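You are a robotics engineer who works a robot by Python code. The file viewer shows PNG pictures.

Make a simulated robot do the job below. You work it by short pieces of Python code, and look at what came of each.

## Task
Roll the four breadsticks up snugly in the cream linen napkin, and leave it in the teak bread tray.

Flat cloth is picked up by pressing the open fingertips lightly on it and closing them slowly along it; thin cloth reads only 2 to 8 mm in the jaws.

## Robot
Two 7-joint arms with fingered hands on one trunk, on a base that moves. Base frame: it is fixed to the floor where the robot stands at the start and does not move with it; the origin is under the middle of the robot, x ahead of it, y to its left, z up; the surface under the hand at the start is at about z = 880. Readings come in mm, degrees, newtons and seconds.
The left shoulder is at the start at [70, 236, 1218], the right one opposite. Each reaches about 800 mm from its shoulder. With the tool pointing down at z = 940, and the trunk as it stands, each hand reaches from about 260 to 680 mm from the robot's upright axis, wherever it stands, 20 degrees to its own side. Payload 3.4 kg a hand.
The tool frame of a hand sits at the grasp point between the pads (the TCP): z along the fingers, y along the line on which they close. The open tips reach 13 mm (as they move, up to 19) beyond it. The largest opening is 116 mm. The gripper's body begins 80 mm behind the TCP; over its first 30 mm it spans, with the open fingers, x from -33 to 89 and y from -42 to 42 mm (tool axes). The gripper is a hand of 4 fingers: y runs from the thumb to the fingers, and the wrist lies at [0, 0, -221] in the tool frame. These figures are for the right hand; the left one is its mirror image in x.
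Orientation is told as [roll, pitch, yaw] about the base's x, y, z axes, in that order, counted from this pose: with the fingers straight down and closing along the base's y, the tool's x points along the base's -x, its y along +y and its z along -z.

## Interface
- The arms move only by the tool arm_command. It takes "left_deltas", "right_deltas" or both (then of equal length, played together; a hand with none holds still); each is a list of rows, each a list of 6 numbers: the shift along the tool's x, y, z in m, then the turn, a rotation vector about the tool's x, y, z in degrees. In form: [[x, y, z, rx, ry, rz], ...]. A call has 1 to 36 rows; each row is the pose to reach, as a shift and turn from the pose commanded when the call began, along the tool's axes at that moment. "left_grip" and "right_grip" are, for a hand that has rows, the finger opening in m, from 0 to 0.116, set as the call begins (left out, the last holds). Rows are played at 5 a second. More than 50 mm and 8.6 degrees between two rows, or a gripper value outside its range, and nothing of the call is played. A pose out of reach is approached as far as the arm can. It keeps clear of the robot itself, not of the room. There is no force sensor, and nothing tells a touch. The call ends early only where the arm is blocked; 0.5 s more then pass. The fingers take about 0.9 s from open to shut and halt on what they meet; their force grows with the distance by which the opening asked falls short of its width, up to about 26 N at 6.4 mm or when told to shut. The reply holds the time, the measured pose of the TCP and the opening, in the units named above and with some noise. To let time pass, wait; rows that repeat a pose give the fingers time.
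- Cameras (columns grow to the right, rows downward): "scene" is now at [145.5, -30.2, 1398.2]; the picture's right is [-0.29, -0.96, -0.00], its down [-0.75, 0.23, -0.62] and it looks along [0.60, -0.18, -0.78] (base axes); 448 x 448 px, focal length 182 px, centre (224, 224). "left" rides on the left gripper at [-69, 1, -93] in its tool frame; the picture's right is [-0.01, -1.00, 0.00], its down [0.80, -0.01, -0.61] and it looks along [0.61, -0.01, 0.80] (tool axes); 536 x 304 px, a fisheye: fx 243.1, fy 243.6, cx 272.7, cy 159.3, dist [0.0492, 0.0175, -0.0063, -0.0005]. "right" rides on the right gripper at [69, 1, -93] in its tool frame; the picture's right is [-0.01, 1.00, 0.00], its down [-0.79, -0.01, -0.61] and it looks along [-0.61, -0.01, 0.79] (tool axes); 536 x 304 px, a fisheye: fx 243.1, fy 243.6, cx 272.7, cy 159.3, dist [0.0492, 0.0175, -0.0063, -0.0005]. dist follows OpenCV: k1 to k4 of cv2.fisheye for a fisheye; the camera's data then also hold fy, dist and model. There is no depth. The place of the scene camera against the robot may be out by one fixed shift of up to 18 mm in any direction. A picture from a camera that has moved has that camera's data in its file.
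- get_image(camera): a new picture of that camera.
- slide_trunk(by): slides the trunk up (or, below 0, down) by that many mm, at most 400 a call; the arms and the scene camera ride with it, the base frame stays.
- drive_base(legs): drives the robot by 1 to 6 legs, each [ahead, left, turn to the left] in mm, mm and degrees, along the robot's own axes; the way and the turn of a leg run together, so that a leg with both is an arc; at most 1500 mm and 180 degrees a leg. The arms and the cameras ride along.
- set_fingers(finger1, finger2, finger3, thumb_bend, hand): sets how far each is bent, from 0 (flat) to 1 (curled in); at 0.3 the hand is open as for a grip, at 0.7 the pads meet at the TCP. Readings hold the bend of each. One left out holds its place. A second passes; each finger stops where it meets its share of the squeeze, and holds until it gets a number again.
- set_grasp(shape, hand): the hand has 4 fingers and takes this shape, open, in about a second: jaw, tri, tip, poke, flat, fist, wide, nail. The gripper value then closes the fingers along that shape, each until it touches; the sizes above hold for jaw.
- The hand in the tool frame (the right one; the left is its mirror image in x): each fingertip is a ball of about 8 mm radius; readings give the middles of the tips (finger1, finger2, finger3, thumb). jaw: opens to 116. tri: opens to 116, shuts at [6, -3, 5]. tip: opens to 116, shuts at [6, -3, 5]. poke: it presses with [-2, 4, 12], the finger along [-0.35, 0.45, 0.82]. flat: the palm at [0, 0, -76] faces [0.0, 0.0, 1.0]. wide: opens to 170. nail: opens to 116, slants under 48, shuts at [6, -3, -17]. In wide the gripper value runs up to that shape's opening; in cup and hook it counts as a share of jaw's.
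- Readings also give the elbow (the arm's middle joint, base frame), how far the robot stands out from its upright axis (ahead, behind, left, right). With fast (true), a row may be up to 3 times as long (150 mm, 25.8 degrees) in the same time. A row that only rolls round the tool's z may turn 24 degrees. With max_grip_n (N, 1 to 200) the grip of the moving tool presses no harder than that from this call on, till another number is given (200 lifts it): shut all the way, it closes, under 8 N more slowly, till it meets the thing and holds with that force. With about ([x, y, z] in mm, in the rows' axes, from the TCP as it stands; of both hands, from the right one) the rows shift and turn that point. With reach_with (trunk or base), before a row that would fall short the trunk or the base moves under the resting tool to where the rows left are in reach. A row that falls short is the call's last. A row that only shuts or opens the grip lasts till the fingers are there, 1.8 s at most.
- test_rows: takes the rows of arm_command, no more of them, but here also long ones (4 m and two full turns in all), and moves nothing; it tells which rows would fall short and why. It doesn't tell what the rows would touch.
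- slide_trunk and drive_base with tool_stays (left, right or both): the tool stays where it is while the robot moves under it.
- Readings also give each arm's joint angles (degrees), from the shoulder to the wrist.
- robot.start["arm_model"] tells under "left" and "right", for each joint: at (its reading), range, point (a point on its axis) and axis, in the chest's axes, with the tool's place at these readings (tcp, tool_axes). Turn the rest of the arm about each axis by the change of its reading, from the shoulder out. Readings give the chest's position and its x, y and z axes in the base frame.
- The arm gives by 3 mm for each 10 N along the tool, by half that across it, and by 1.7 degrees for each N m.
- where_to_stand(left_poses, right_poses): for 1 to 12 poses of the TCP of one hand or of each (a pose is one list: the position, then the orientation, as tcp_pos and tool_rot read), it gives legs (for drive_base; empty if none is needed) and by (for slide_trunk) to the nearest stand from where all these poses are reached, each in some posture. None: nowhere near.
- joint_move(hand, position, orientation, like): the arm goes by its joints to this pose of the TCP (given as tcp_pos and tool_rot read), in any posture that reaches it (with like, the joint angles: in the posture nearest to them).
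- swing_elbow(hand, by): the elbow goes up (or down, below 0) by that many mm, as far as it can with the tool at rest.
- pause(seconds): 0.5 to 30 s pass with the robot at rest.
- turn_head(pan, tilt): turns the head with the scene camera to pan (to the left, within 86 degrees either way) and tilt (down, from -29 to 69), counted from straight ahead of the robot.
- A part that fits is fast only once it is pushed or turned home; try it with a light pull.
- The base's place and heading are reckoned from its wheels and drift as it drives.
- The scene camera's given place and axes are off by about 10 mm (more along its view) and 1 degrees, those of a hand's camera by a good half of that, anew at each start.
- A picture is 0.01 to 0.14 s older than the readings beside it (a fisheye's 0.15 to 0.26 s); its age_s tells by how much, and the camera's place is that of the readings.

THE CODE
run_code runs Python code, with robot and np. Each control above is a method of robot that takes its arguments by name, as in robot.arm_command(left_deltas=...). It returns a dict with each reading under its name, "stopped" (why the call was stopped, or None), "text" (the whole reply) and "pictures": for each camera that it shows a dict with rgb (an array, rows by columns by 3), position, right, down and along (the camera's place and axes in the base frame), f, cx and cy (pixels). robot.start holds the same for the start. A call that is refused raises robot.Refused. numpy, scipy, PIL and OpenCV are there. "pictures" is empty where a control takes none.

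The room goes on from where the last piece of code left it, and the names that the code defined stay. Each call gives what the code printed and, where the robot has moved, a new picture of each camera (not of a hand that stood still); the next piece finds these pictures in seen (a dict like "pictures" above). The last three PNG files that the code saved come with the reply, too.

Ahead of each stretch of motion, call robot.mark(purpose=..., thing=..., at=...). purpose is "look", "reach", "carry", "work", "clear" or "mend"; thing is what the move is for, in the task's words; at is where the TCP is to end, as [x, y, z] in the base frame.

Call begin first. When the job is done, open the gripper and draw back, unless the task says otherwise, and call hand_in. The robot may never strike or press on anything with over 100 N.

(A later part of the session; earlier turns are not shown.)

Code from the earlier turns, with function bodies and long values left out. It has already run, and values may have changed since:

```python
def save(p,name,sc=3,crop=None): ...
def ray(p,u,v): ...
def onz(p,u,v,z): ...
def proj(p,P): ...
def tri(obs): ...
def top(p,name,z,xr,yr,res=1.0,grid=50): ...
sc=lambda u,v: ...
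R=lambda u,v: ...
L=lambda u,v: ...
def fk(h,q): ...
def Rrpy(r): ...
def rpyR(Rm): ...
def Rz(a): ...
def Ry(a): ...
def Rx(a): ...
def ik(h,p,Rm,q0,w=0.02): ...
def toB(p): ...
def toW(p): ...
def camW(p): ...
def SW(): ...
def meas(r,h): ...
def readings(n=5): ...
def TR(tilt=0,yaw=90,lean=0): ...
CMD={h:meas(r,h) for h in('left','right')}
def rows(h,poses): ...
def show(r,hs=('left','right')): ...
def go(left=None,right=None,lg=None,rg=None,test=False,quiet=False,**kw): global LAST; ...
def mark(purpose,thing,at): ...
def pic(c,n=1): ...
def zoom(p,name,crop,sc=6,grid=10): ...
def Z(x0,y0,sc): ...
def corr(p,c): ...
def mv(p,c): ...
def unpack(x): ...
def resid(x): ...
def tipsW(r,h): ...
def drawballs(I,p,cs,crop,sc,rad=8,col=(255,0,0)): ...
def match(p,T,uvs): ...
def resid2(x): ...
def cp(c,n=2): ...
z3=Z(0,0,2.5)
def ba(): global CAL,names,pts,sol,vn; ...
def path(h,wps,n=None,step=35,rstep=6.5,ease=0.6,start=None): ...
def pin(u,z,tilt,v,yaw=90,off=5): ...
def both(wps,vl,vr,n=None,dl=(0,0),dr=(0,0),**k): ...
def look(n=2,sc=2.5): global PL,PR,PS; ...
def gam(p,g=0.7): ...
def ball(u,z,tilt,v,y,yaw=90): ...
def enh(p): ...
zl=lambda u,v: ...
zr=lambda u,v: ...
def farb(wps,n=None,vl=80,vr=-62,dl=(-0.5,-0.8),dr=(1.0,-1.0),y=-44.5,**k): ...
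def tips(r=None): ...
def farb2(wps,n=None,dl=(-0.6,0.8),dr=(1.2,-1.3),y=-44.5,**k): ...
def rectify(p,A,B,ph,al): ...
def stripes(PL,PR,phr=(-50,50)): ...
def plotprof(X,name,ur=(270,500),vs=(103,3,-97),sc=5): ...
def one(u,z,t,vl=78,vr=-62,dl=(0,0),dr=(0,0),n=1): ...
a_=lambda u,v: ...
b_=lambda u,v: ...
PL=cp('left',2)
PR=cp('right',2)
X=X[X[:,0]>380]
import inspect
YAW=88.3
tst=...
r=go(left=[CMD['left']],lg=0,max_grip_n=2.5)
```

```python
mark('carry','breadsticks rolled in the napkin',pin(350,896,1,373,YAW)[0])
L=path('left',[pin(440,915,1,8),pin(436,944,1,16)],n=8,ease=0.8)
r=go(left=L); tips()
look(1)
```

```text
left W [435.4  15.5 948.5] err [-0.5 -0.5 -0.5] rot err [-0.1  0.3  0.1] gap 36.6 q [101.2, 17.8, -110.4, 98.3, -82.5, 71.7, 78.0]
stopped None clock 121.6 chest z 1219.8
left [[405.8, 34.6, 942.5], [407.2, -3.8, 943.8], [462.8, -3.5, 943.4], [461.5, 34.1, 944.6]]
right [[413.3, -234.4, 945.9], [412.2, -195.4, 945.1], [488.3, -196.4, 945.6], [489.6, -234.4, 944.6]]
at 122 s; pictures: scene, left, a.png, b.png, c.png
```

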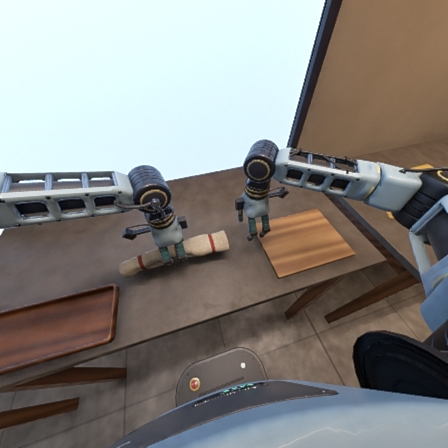

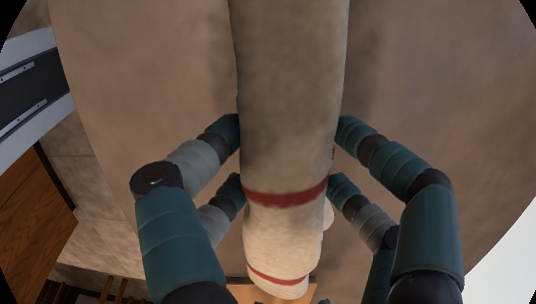

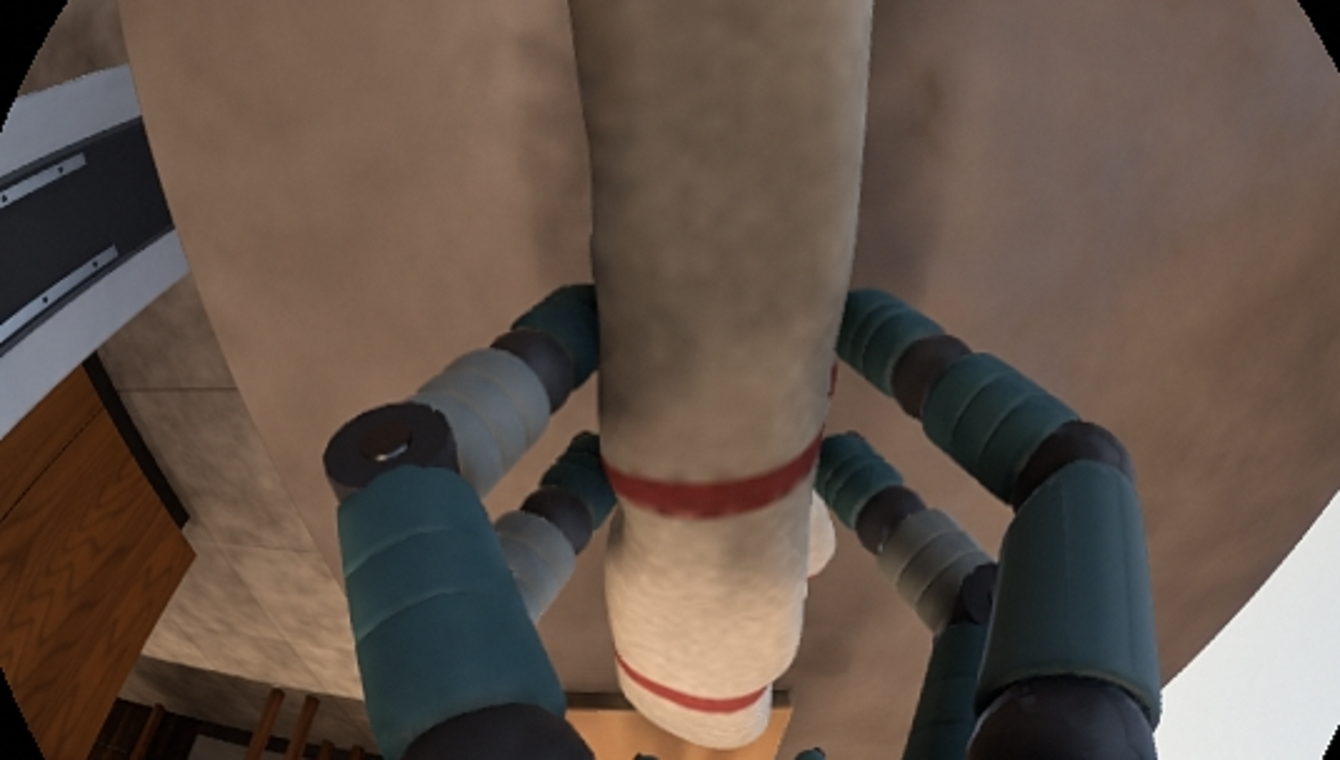

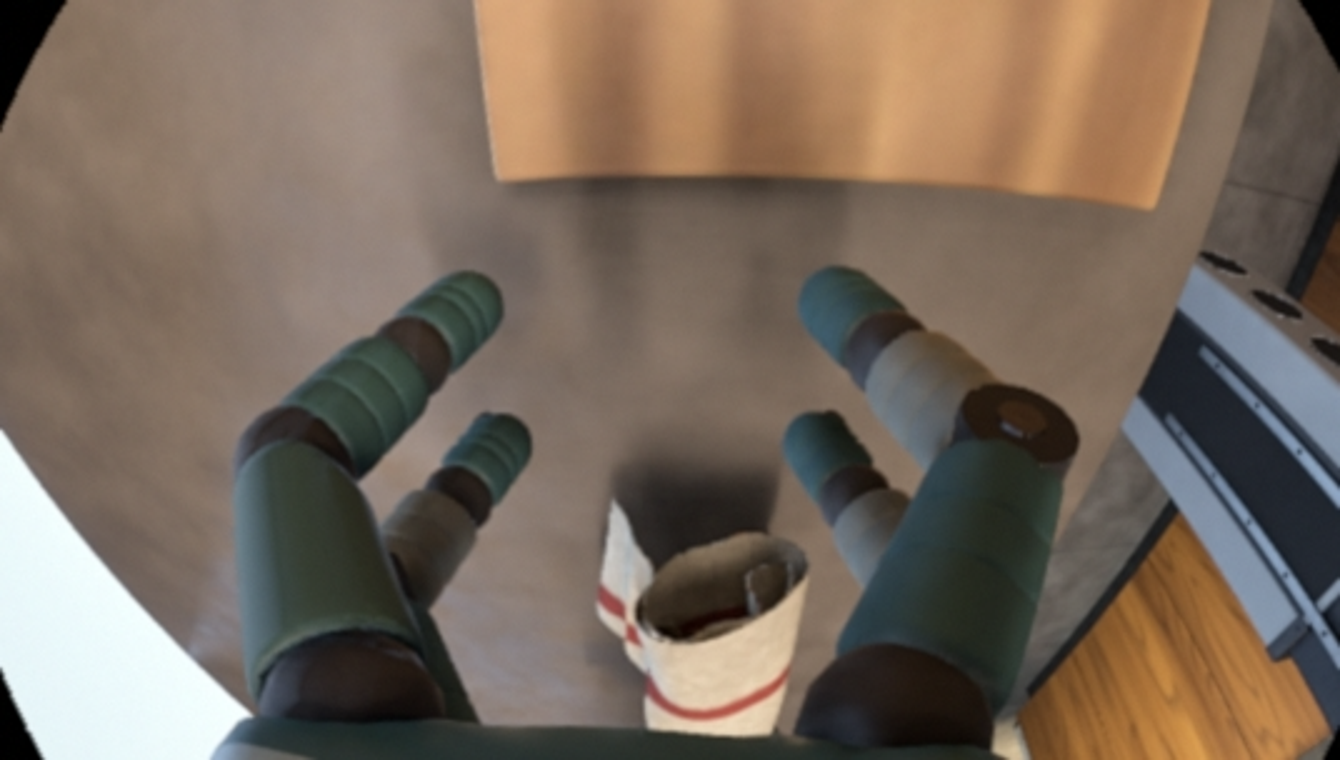

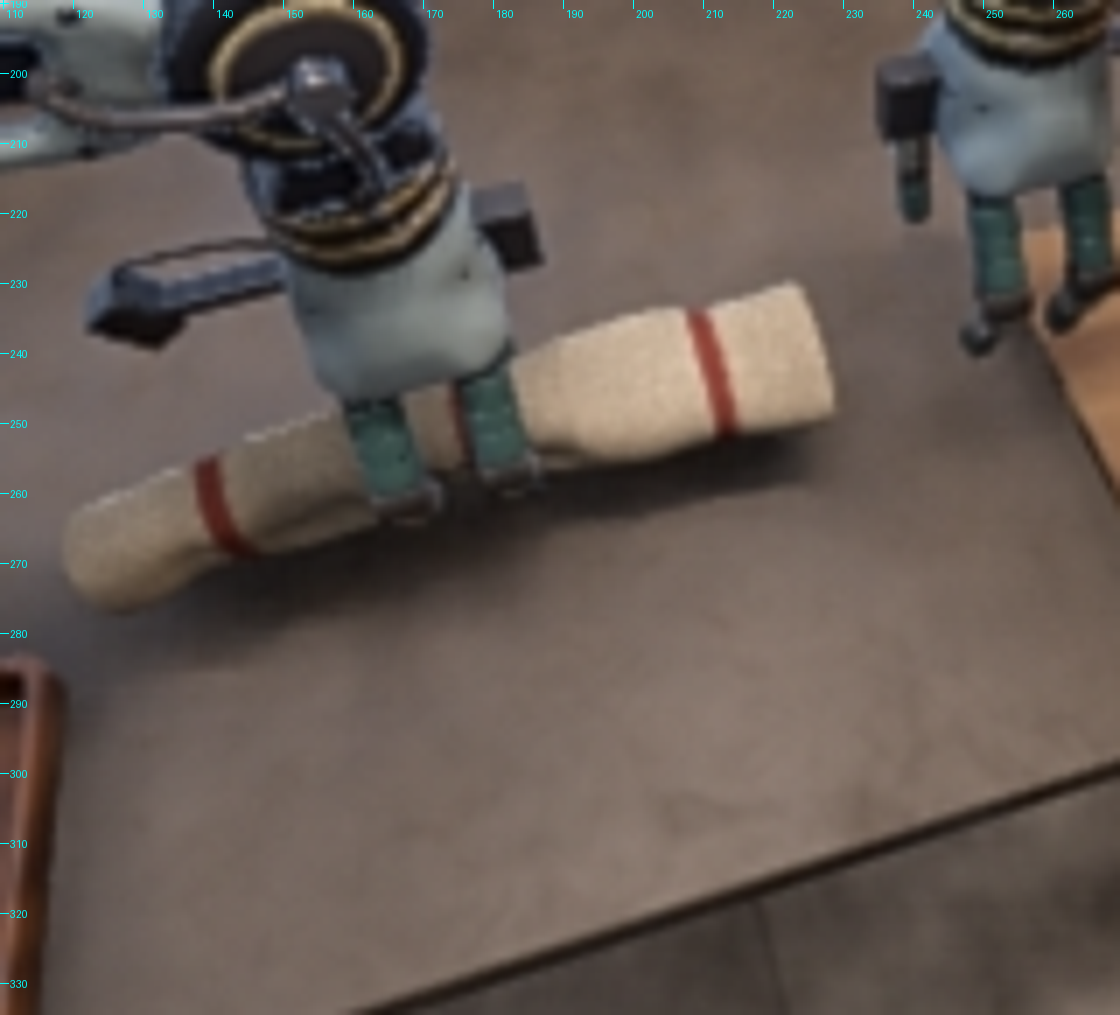

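```python
def onv(p,px,v):
    a=onz(p,px,900); b=onz(p,px,850); a=np.array(a); b=np.array(b)
    t=(v-a[1])/(b[1]-a[1]); return a+t*(b-a)
for nm,px in dict(tip=(614,498),farend=(638,612),top=(690,642),near=(808,570),bot=(750,532),stripe_tip=(601,590)).items():
    try:
        print(nm,[onv(PR,z3(px),v).round(1).tolist() for v in ((-137,-132) if nm!='stripe_tip' else (-86,-80))])
    except Exception as e: print(nm,e)
zoom(PR,'b.png',(220,170,350,300),8)
```

```text
tip Z.<locals>.<lambda>() missing 1 required positional argument: 'v'
farend Z.<locals>.<lambda>() missing 1 required positional argument: 'v'
top Z.<locals>.<lambda>() missing 1 required positional argument: 'v'
near Z.<locals>.<lambda>() missing 1 required positional argument: 'v'
bot Z.<locals>.<lambda>() missing 1 required positional argument: 'v'
stripe_tip Z.<locals>.<lambda>() missing 1 required positional argument: 'v'
at 122 s; pictures: b.png
```

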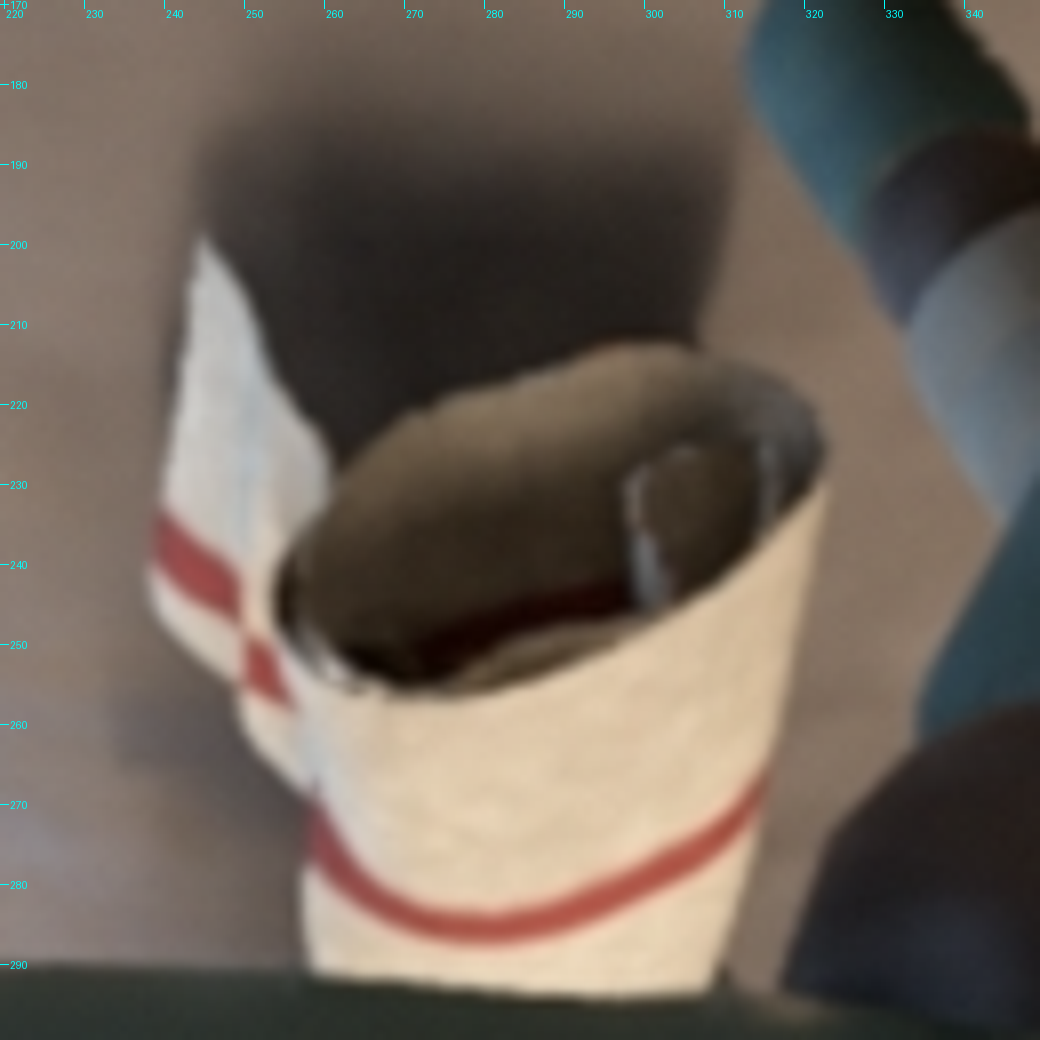

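```python
def onv(p,px,v):
    o,d=ray(p,*px); return o+d*(v-o[1])/d[1]
for nm,px in dict(tip=(244.6,198.6),t2=(252,212),t3=(260,226),farend=(254,245),top=(275,257),near=(323,225),bot=(300,212),stripe_tip=(238.7,236)).items():
    print(nm,[onv(PR,px,v).round(1).tolist() for v in ((-138,-132) if nm!='stripe_tip' else (-86,-80))])
```

```text
tip [[466.9, -138.0, 906.6], [468.0, -132.0, 900.9]]
t2 [[459.5, -138.0, 921.6], [460.3, -132.0, 916.5]]
t3 [[452.4, -138.0, 935.8], [452.9, -132.0, 931.3]]
farend [[456.1, -138.0, 953.3], [456.7, -132.0, 949.4]]
top [[440.9, -138.0, 963.2], [440.9, -132.0, 959.8]]
near [[403.5, -138.0, 935.9], [402.0, -132.0, 931.4]]
bot [[420.5, -138.0, 922.0], [419.7, -132.0, 916.9]]
stripe_tip [[477.7, -86.0, 909.6], [478.8, -80.0, 905.5]]
at 122 s; pictures: none, as the robot has not moved
```

```python
mark('look','teak bread tray',CMD['left'][0])
r=robot.turn_head(pan=38,tilt=52)
mark('carry','breadsticks rolled in the napkin',pin(350,896,1,373,YAW)[0])
L=path('left',[pin(405,958,1,100,89.6),pin(330,962,1,260,88.8),pin(272,958,1,355,YAW)],step=36,ease=0.85)
print(len(L))
r=go(left=L); tips()
PL=cp('left',2); PS=cp('scene',3)
save(PL,'a.png',2.5); save(PS,'c.png',2.5)
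top(PS,'b.png',902,(220,480),(140,600),0.5,50)
```

```text
16
left W [295.7 317.5 966.2] err [ 23.8 -37.5   3.2] rot err [0.1 0.2 0.3] gap 36.6 q [117.6, 101.6, -123.9, 144.1, -99.3, 89.7, 43.0]
stopped None clock 126.7 chest z 1219.0
clock: 126.7
left_tcp_pos: [609.2, 222.1, 966.2]
left_tool_rot: [-0.8, -0.1, 64.6]
left_finger_gap: 36.6
left_shape: jaw
left_bend: [0.56, 0.56, 0.57, 0.58]
left_fingertips: [[-19.1, 29.7, 5.6], [19.3, 28.3, 4.4], [19.1, -27.3, 5.5], [-18.5, -26.1, 4.2]]
left_joint angles: [117.6, 101.6, -123.9, 144.1, -99.3, 89.7, 43.0]
left_elbow: [466.2, 498.8, 1188.7]
left hand out of reach, approached as far as the arm can: row 13 (row 13: joint 4 at its end (1 is at the shoulder); short by 20.0 mm and 0.0 degrees)
right_tcp_pos: [534.4, -324.8, 949.8]
right_tool_rot: [0.0, 0.0, 66.0]
right_finger_gap: 59.7
right_shape: jaw
right_bend: [0.5, 0.5, 0.5, 0.49]
right_fingertips: [[18.8, 37.2, 4.2], [-20.2, 38.3, 5.0], [-19.2, -37.8, 4.5], [18.8, -39.1, 5.5]]
right_joint angles: [74.5, 54.4, -80.0, 109.3, 80.6, -90.4, -126.3]
right_elbow: [253.3, -451.9, 1174.6]
left joints allow a turn about the tool's z of: [210.0, -130.0]
trunk travel left (down, up): [-725.0, 215.0]
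robot x, y, heading: [209.9, 52.3, -24.4]
stands out: [517.0, 263.0, 579.0, 509.0]
chest position: [213.6, 53.8, 1219.0]
chest axes: [[0.911, -0.4125, -0.0019], [0.4125, 0.911, -0.0005], [0.0019, -0.0003, 1.0]]
head pan, tilt: [38.0, 52.0]
left [[266.6, 337.4, 960.2], [267.0, 298.9, 961.4], [322.6, 297.8, 961.0], [322.3, 335.4, 962.4]]
right [[412.6, -231.3, 945.6], [411.5, -192.3, 944.8], [487.6, -193.3, 945.3], [488.9, -231.3, 944.3]]
at 127 s; pictures: scene, left, a.png, c.png, b.png
```

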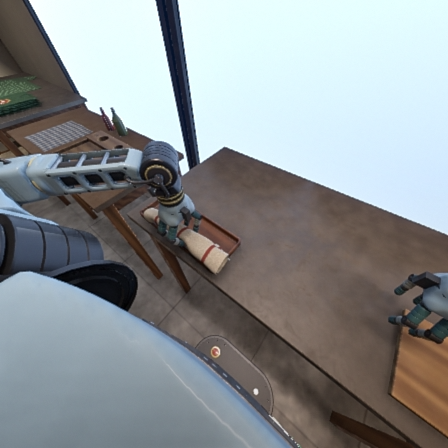

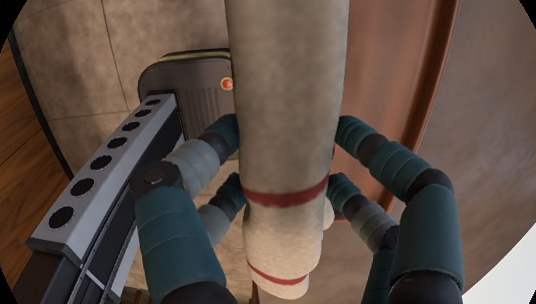

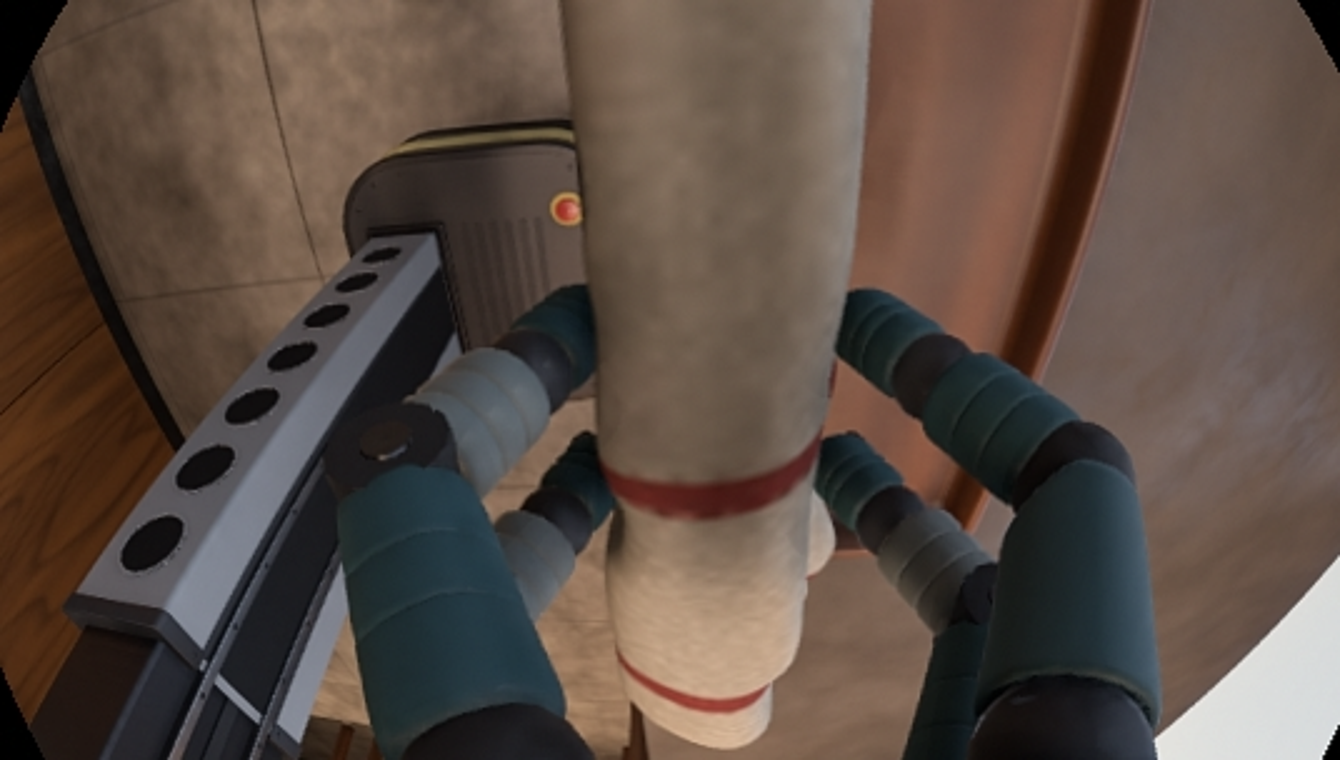

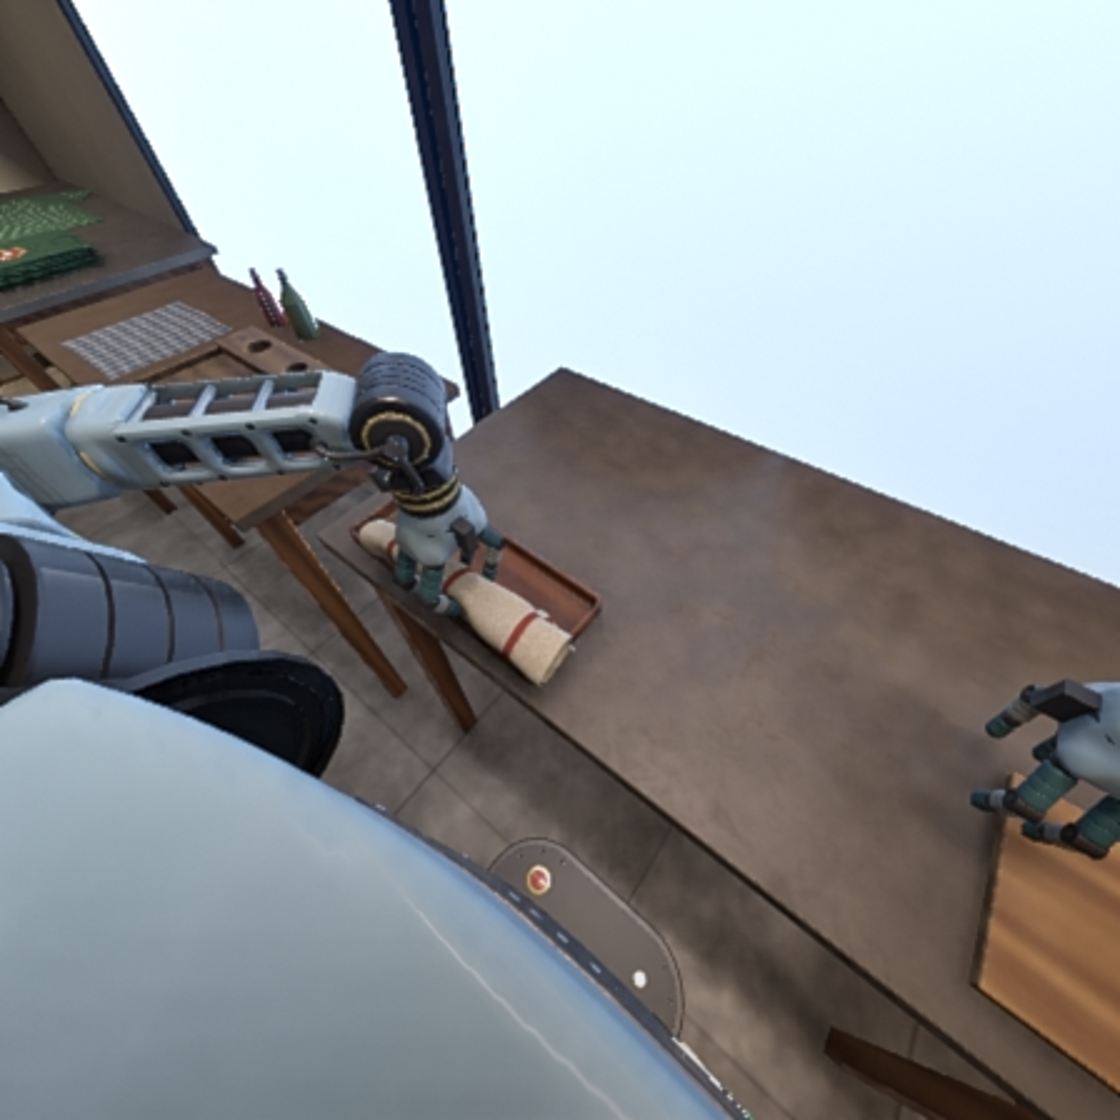

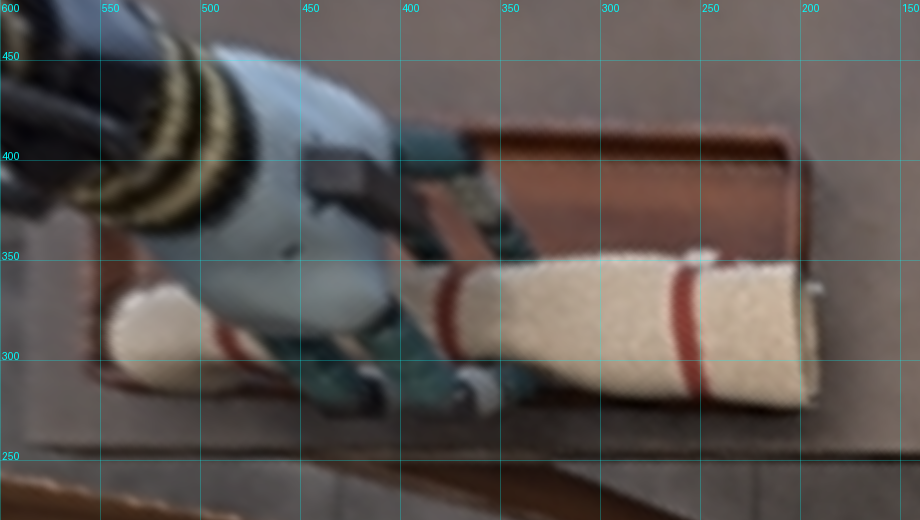

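```python
for px in [(1148,3),(1120,150),(1085,262),(1048,368),(985,508),(850,549)]:
    print('outer',px,onz(PL,*z3(*px),901).round(1), onz(PL,*z3(*px),897).round(1))
for px in [(1105,3),(1075,150),(1012,340),(948,495)]:
    print('wallfoot',px,onz(PL,*z3(*px),885).round(1))
t=robot.test_rows(left_deltas=[[0,0,0,0,0,0]]); print(t['text'])
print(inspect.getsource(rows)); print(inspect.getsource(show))
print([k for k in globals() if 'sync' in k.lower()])
```

```text
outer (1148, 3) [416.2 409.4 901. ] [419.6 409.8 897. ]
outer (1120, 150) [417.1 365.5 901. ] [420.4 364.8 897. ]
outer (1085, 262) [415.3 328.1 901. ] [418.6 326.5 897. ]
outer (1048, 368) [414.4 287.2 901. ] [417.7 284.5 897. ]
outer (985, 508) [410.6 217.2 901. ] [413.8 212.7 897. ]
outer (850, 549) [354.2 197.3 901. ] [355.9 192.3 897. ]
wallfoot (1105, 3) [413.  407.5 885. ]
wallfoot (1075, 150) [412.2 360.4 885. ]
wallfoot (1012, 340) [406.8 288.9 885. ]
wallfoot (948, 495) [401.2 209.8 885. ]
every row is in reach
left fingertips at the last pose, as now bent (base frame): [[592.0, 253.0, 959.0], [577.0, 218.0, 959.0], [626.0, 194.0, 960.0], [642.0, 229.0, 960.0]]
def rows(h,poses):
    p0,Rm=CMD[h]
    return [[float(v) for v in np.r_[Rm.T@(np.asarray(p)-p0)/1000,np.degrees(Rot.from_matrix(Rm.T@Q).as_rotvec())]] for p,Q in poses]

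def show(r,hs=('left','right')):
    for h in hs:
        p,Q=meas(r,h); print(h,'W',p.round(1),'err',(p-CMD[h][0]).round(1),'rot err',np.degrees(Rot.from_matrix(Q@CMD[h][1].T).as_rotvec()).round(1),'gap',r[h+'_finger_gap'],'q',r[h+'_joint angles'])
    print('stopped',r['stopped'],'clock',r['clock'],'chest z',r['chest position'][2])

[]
at 127 s; pictures: scene
```

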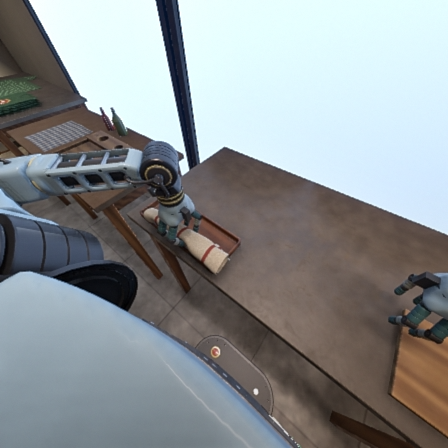

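```python
import re,json
def ttips(rowsL):
    t=robot.test_rows(left_deltas=rowsL)['text']
    m=re.search(r'left fingertips.*?: (\[\[.*?\]\])',t); return np.array([toW(x) for x in json.loads(m.group(1))])
loc=np.array(LAST['left_fingertips']).mean(0)
Q=L[12][1]
A=ttips([[0,0,0,0,0,0]]).mean(0); Bx=ttips([[-0.1,0,0,0,0,0]]).mean(0); By=ttips([[0,-0.1,0,0,0,0]]).mean(0)
print(A,(A-Bx)/100,Q[:,0],(A-By)/100,Q[:,1])
p0=A-Q@loc; print(p0, L[12][0])
CMD['left']=(p0,Q)
def lay(t1,u1=240):
    return [pin(262,953,t1*0.7,356,YAW),pin(u1,937,t1,373,YAW),pin(u1+18,927,t1,373,YAW),pin(298,920,t1*0.5,373,YAW),pin(326,915,-2,373,YAW),pin(341,905,0,373,YAW),pin(351,896.5,0,373,YAW)]
for t1 in (-12,-16,-20):
    print(t1); go(left=path('left',lay(t1),n=30),test=True)
```

```text
[295.19106521 318.82926076 959.5       ] [-0.02244402 -1.00063855  0.        ] [-2.78133806e-02 -9.99613015e-01 -4.85484364e-04] [-0.99835469  0.02346086 -0.0175    ] [-0.99946077  0.02781762 -0.01744565]
[296.26005467 318.9971931  964.4444095 ] [284.94588926 335.25558343 964.32026462]
-12
every row is in reach
left fingertips at the last pose, as now bent (base frame): [[664.0, 280.0, 897.0], [648.0, 245.0, 897.0], [698.0, 222.0, 896.0], [713.0, 256.0, 896.0]]
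-16
every row is in reach
left fingertips at the last pose, as now bent (base frame): [[664.0, 280.0, 897.0], [648.0, 245.0, 897.0], [698.0, 222.0, 896.0], [713.0, 256.0, 896.0]]
-20
every row is in reach
left fingertips at the last pose, as now bent (base frame): [[664.0, 280.0, 897.0], [648.0, 245.0, 897.0], [698.0, 222.0, 896.0], [713.0, 256.0, 896.0]]
at 127 s; pictures: scene
```

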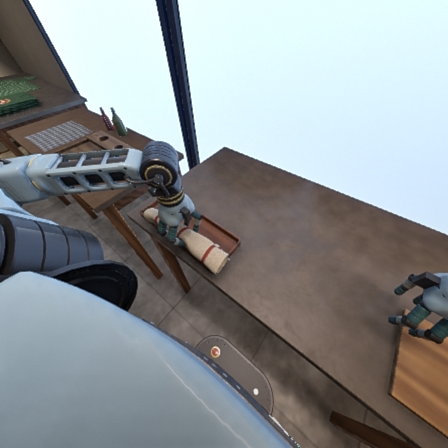

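```python
V=374
wp=[pin(262,960,-10,355,YAW),pin(238,953,-16,372,YAW),pin(236,939,-16,V,YAW),pin(256,928,-16,V,YAW),pin(298,920,-8,V,YAW),pin(326,915,-2,V,YAW),pin(342,905,0,V,YAW),pin(352,896.5,0,V,YAW)]
L1=path('left',wp[:3],n=8,ease=0.6)
L2=path('left',wp[3:],n=13,ease=0.5,start=L1[-1])
L=L1+L2
t=go(left=L,test=True)
if 'every row is in reach' in t['text']:
    mark('carry','breadsticks rolled in the napkin',wp[-1][0])
    r=go(left=L); tips()
    PL=cp('left',2); PS=cp('scene',3)
    save(PL,'a.png',2.5); zoom(PS,'c.png',(130,180,260,290),8)
    top(PS,'b.png',895,(220,480),(140,600),0.5,50)
```

```text
every row is in reach
left fingertips at the last pose, as now bent (base frame): [[665.0, 281.0, 897.0], [649.0, 246.0, 897.0], [699.0, 222.0, 896.0], [715.0, 257.0, 896.0]]
left W [350.9 374.2 903.5] err [-1.1  0.2  2. ] rot err [0.  0.5 0.3] gap 37.8 q [100.7, 92.3, -118.7, 123.8, -100.5, 75.6, 31.9]
stopped None clock 131.4 chest z 1218.7
left [[323.3, 393.9, 898.6], [322.1, 355.5, 899.3], [377.6, 354.4, 897.8], [377.4, 392.0, 899.1]]
right [[412.6, -231.4, 945.6], [411.5, -192.4, 944.8], [487.6, -193.4, 945.3], [488.9, -231.4, 944.3]]
at 132 s; pictures: scene, left, a.png, c.png, b.png
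```

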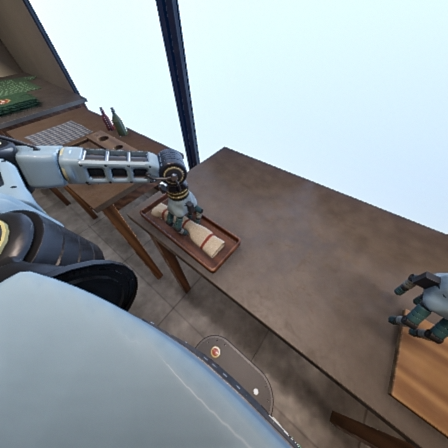

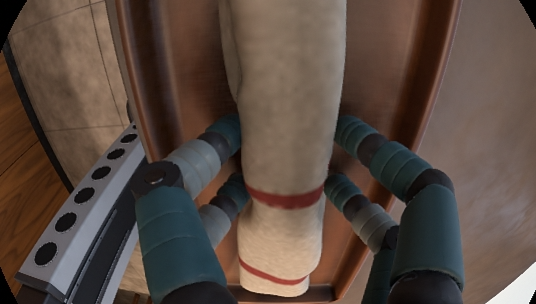

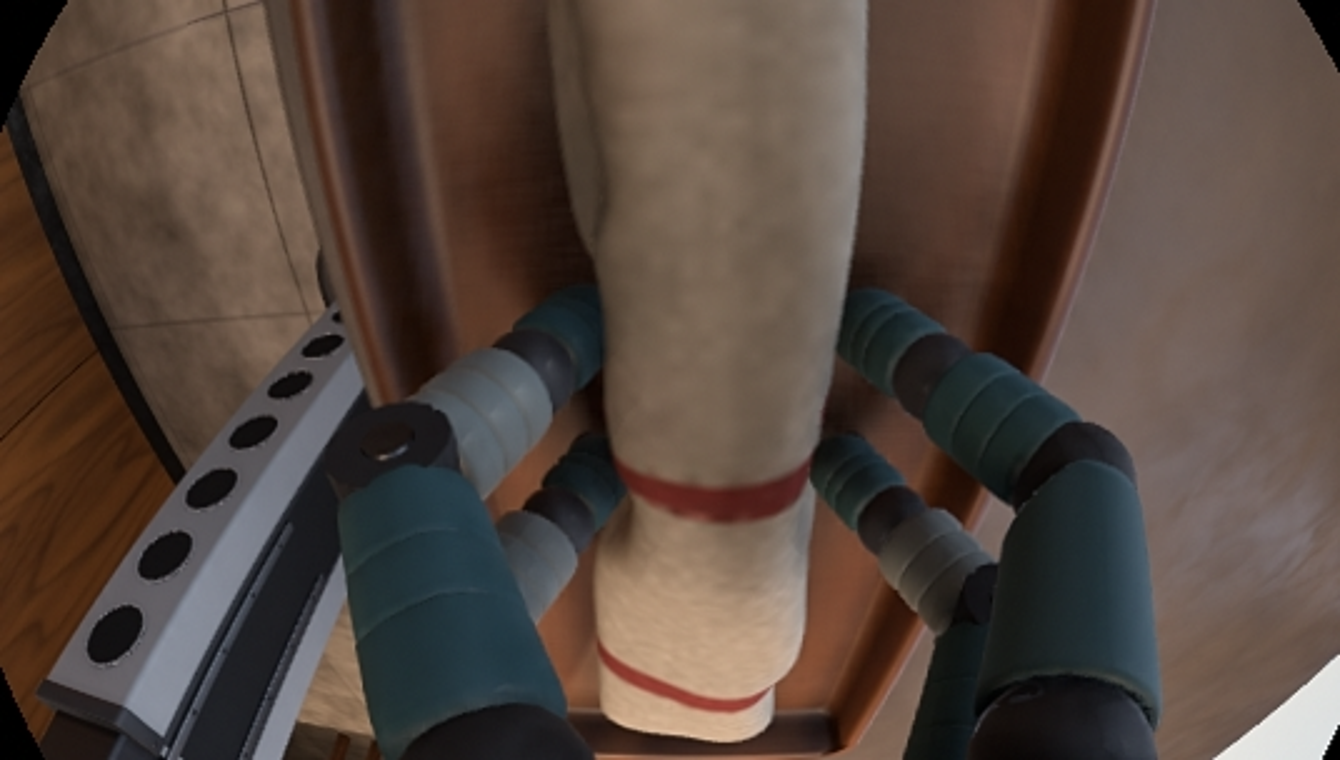

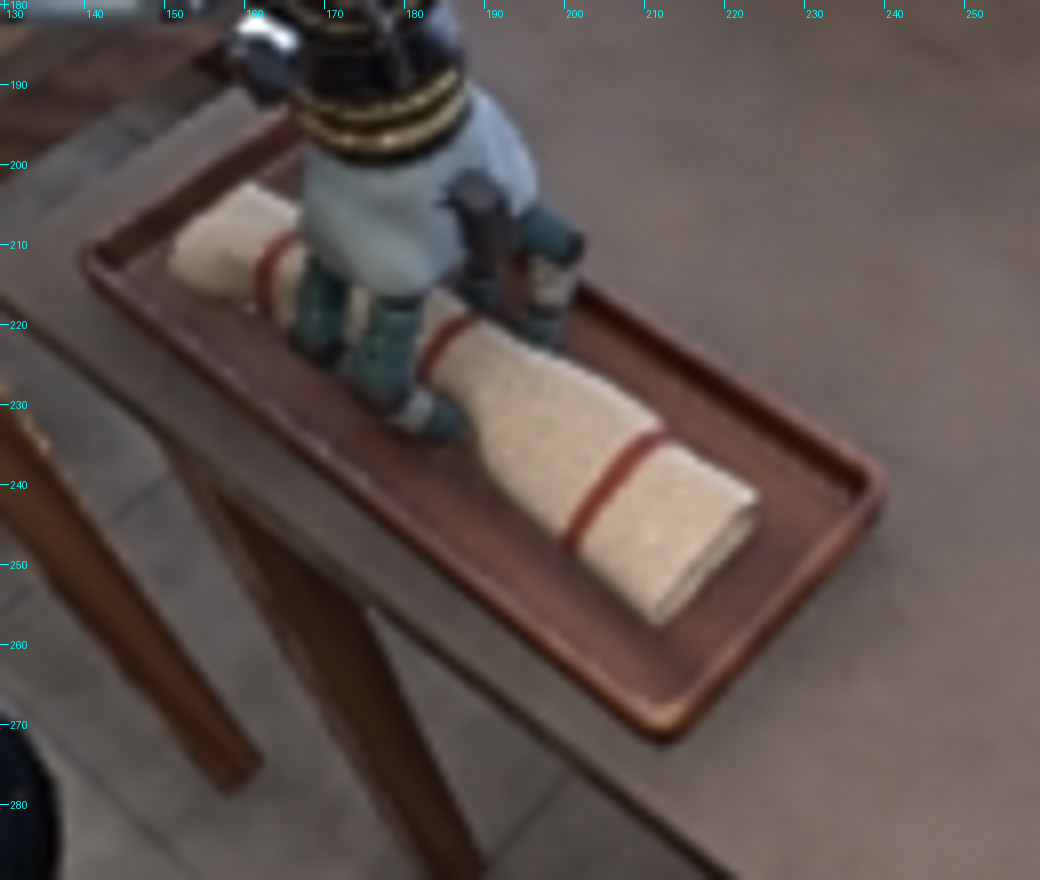

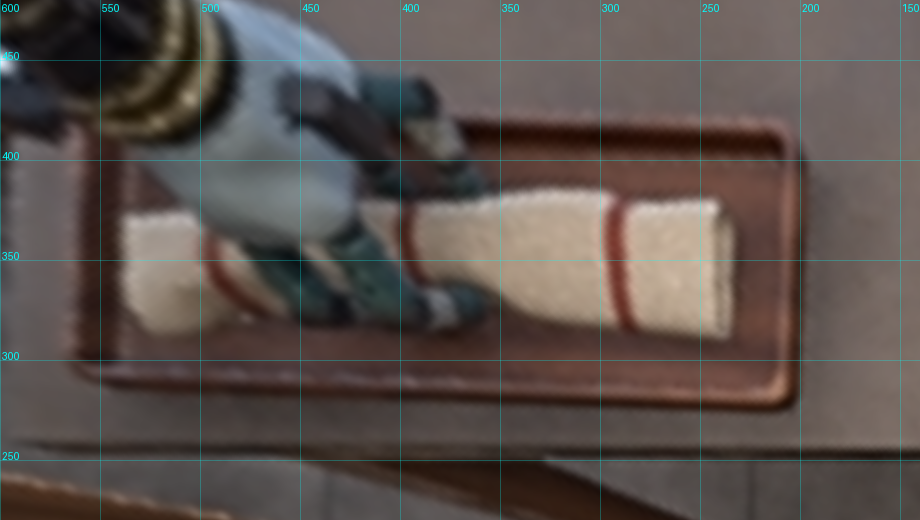

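```python
end=pin(362,1005,0,420,YAW)
mark('clear','breadsticks rolled in the napkin',end[0])
r=go(left=[pin(352,897.5,0,V,YAW),pin(352,898.5,0,V,YAW),pin(352,899.5,0,V,YAW)],lg=58); tips()
L=path('left',[pin(352,935,0,V+1,YAW),end],n=8,ease=0.8)
r=go(left=L,lg=70)
PL=cp('left',3); PS=cp('scene',4)
save(PL,'a.png',2.5); zoom(PS,'c.png',(130,180,260,290),8)
top(PL,'b.png',900,(250,450),(170,580),0.4,50)
```

```text
left W [351.  374.1 904.6] err [-1.   0.1  0.1] rot err [0.  0.4 0.4] gap 57.3 q [100.7, 92.2, -118.5, 124.0, -100.4, 75.7, 32.2]
stopped None clock 134.1 chest z 1218.6
left [[314.3, 393.6, 900.5], [313.2, 356.1, 900.2], [387.8, 354.1, 899.3], [388.8, 392.1, 899.5]]
right [[412.7, -231.3, 945.5], [411.6, -192.3, 944.7], [487.7, -193.3, 945.2], [489.0, -231.3, 944.2]]
left W [ 362.4  419.9 1009.5] err [ 0.4 -0.1 -0.5] rot err [0.  0.5 0.3] gap 70.2 q [107.6, 96.8, -104.0, 119.4, -90.0, 94.3, 21.8]
stopped None clock 136.4 chest z 1218.6
at 136 s; pictures: scene, left, a.png, c.png, b.png
```

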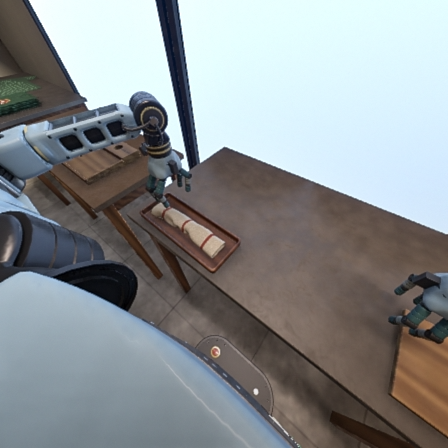

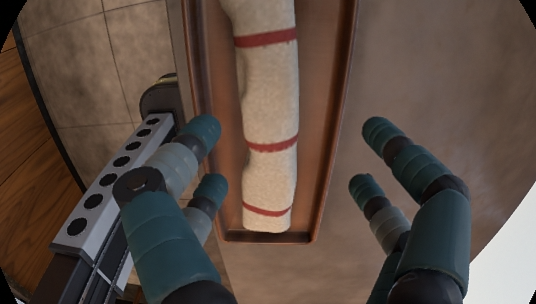

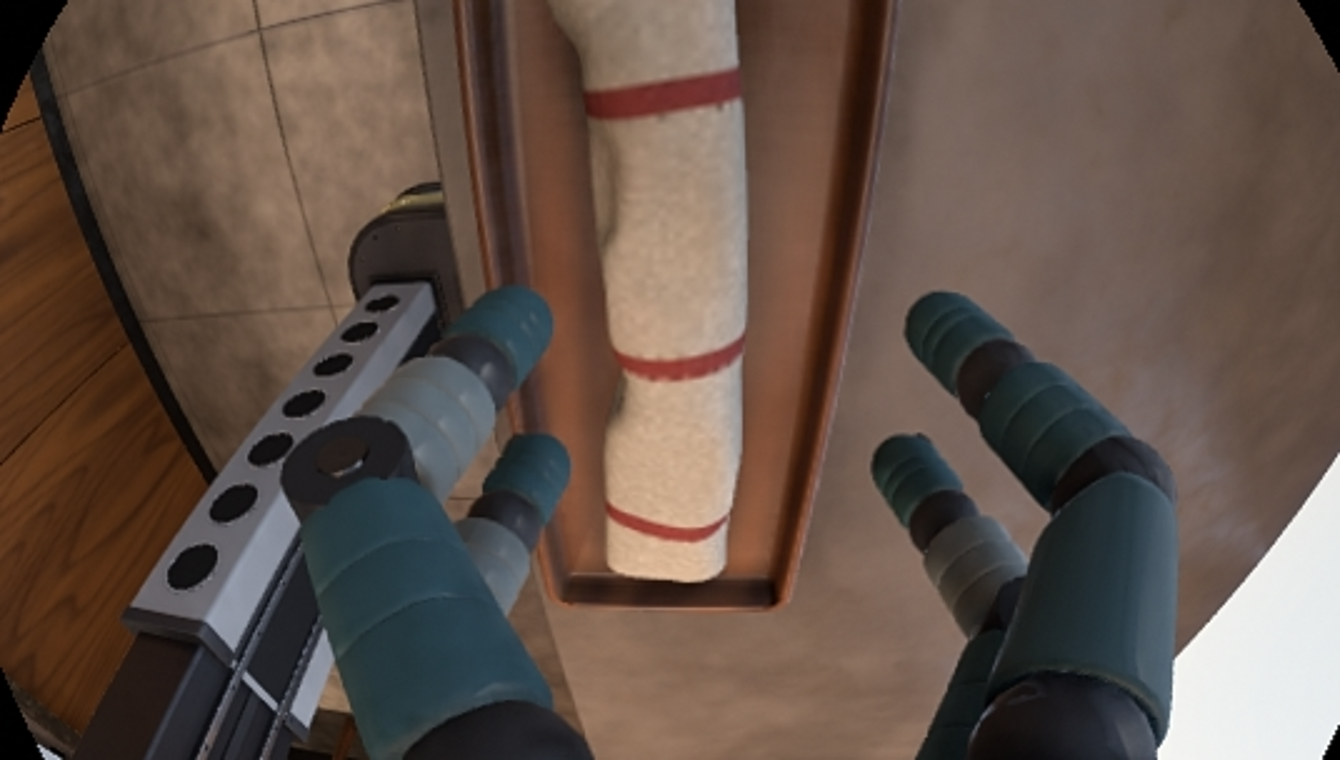

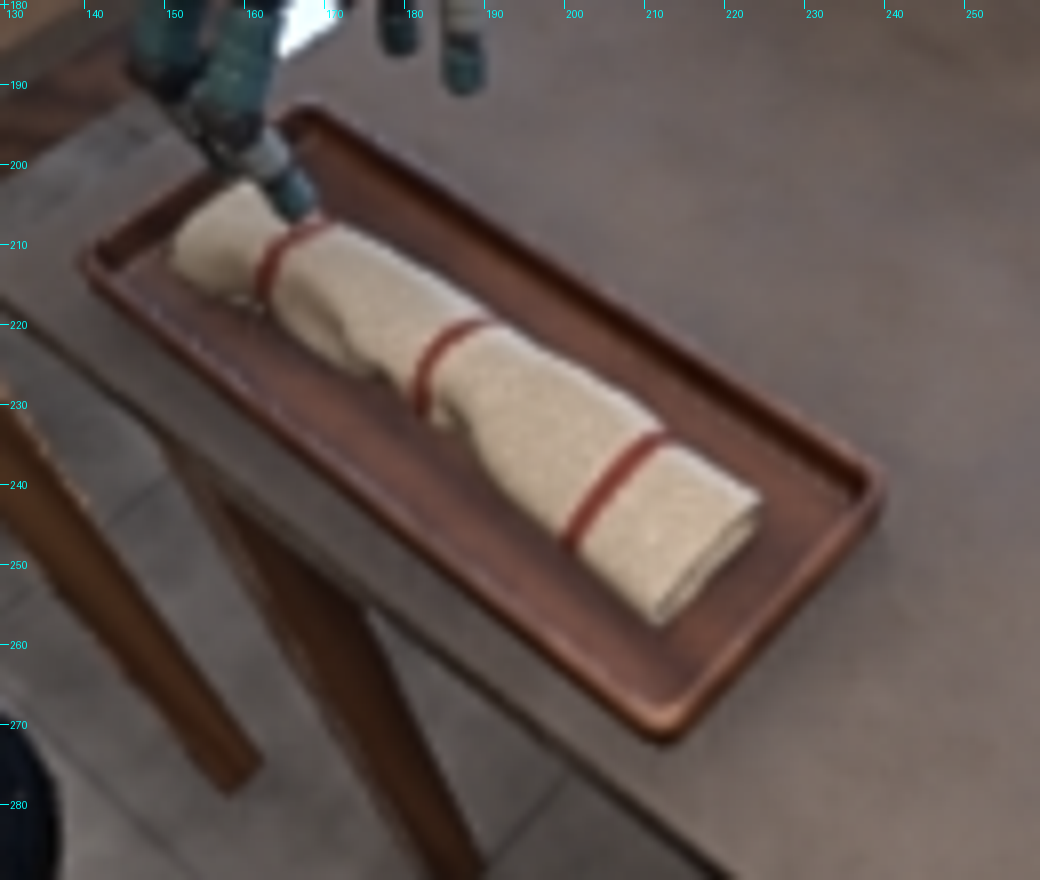

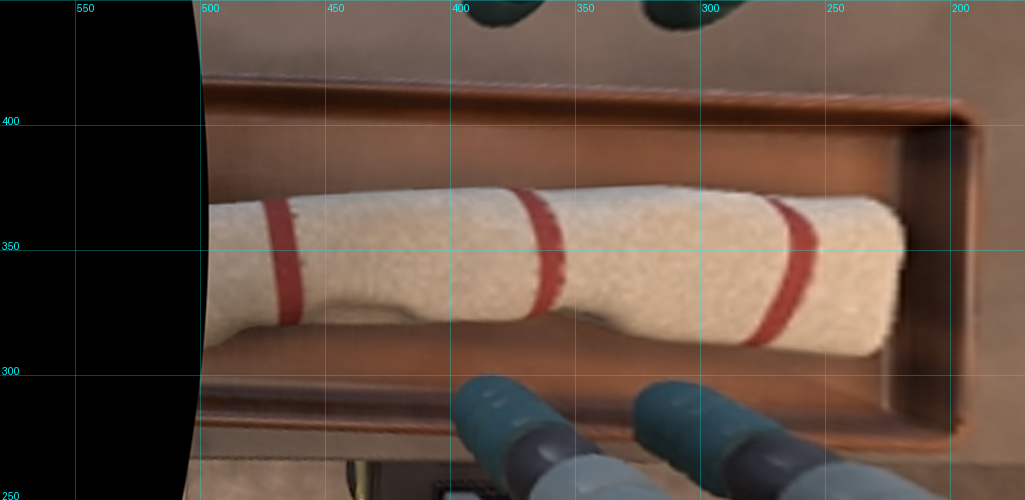

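```python
PL=cp('left',4); PS=cp('scene',6); PR=cp('right',3)
zoom(PL,'a.png',(170,0,370,260),4,grid=20)
zoom(PS,'c.png',(140,190,245,280),11)
save(PR,'b.png',2.5)
# triangulate stripe crests between the left and scene cameras
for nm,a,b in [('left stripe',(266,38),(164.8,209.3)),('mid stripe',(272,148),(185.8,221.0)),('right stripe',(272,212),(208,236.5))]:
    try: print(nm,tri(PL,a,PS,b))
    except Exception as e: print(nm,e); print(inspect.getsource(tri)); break
```

```text
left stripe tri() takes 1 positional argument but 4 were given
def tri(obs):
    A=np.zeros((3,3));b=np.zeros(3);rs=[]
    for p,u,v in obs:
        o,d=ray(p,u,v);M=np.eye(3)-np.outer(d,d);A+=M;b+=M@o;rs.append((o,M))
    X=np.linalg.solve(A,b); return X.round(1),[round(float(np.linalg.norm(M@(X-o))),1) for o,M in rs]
at 136 s; pictures: a.png, c.png, b.png
```

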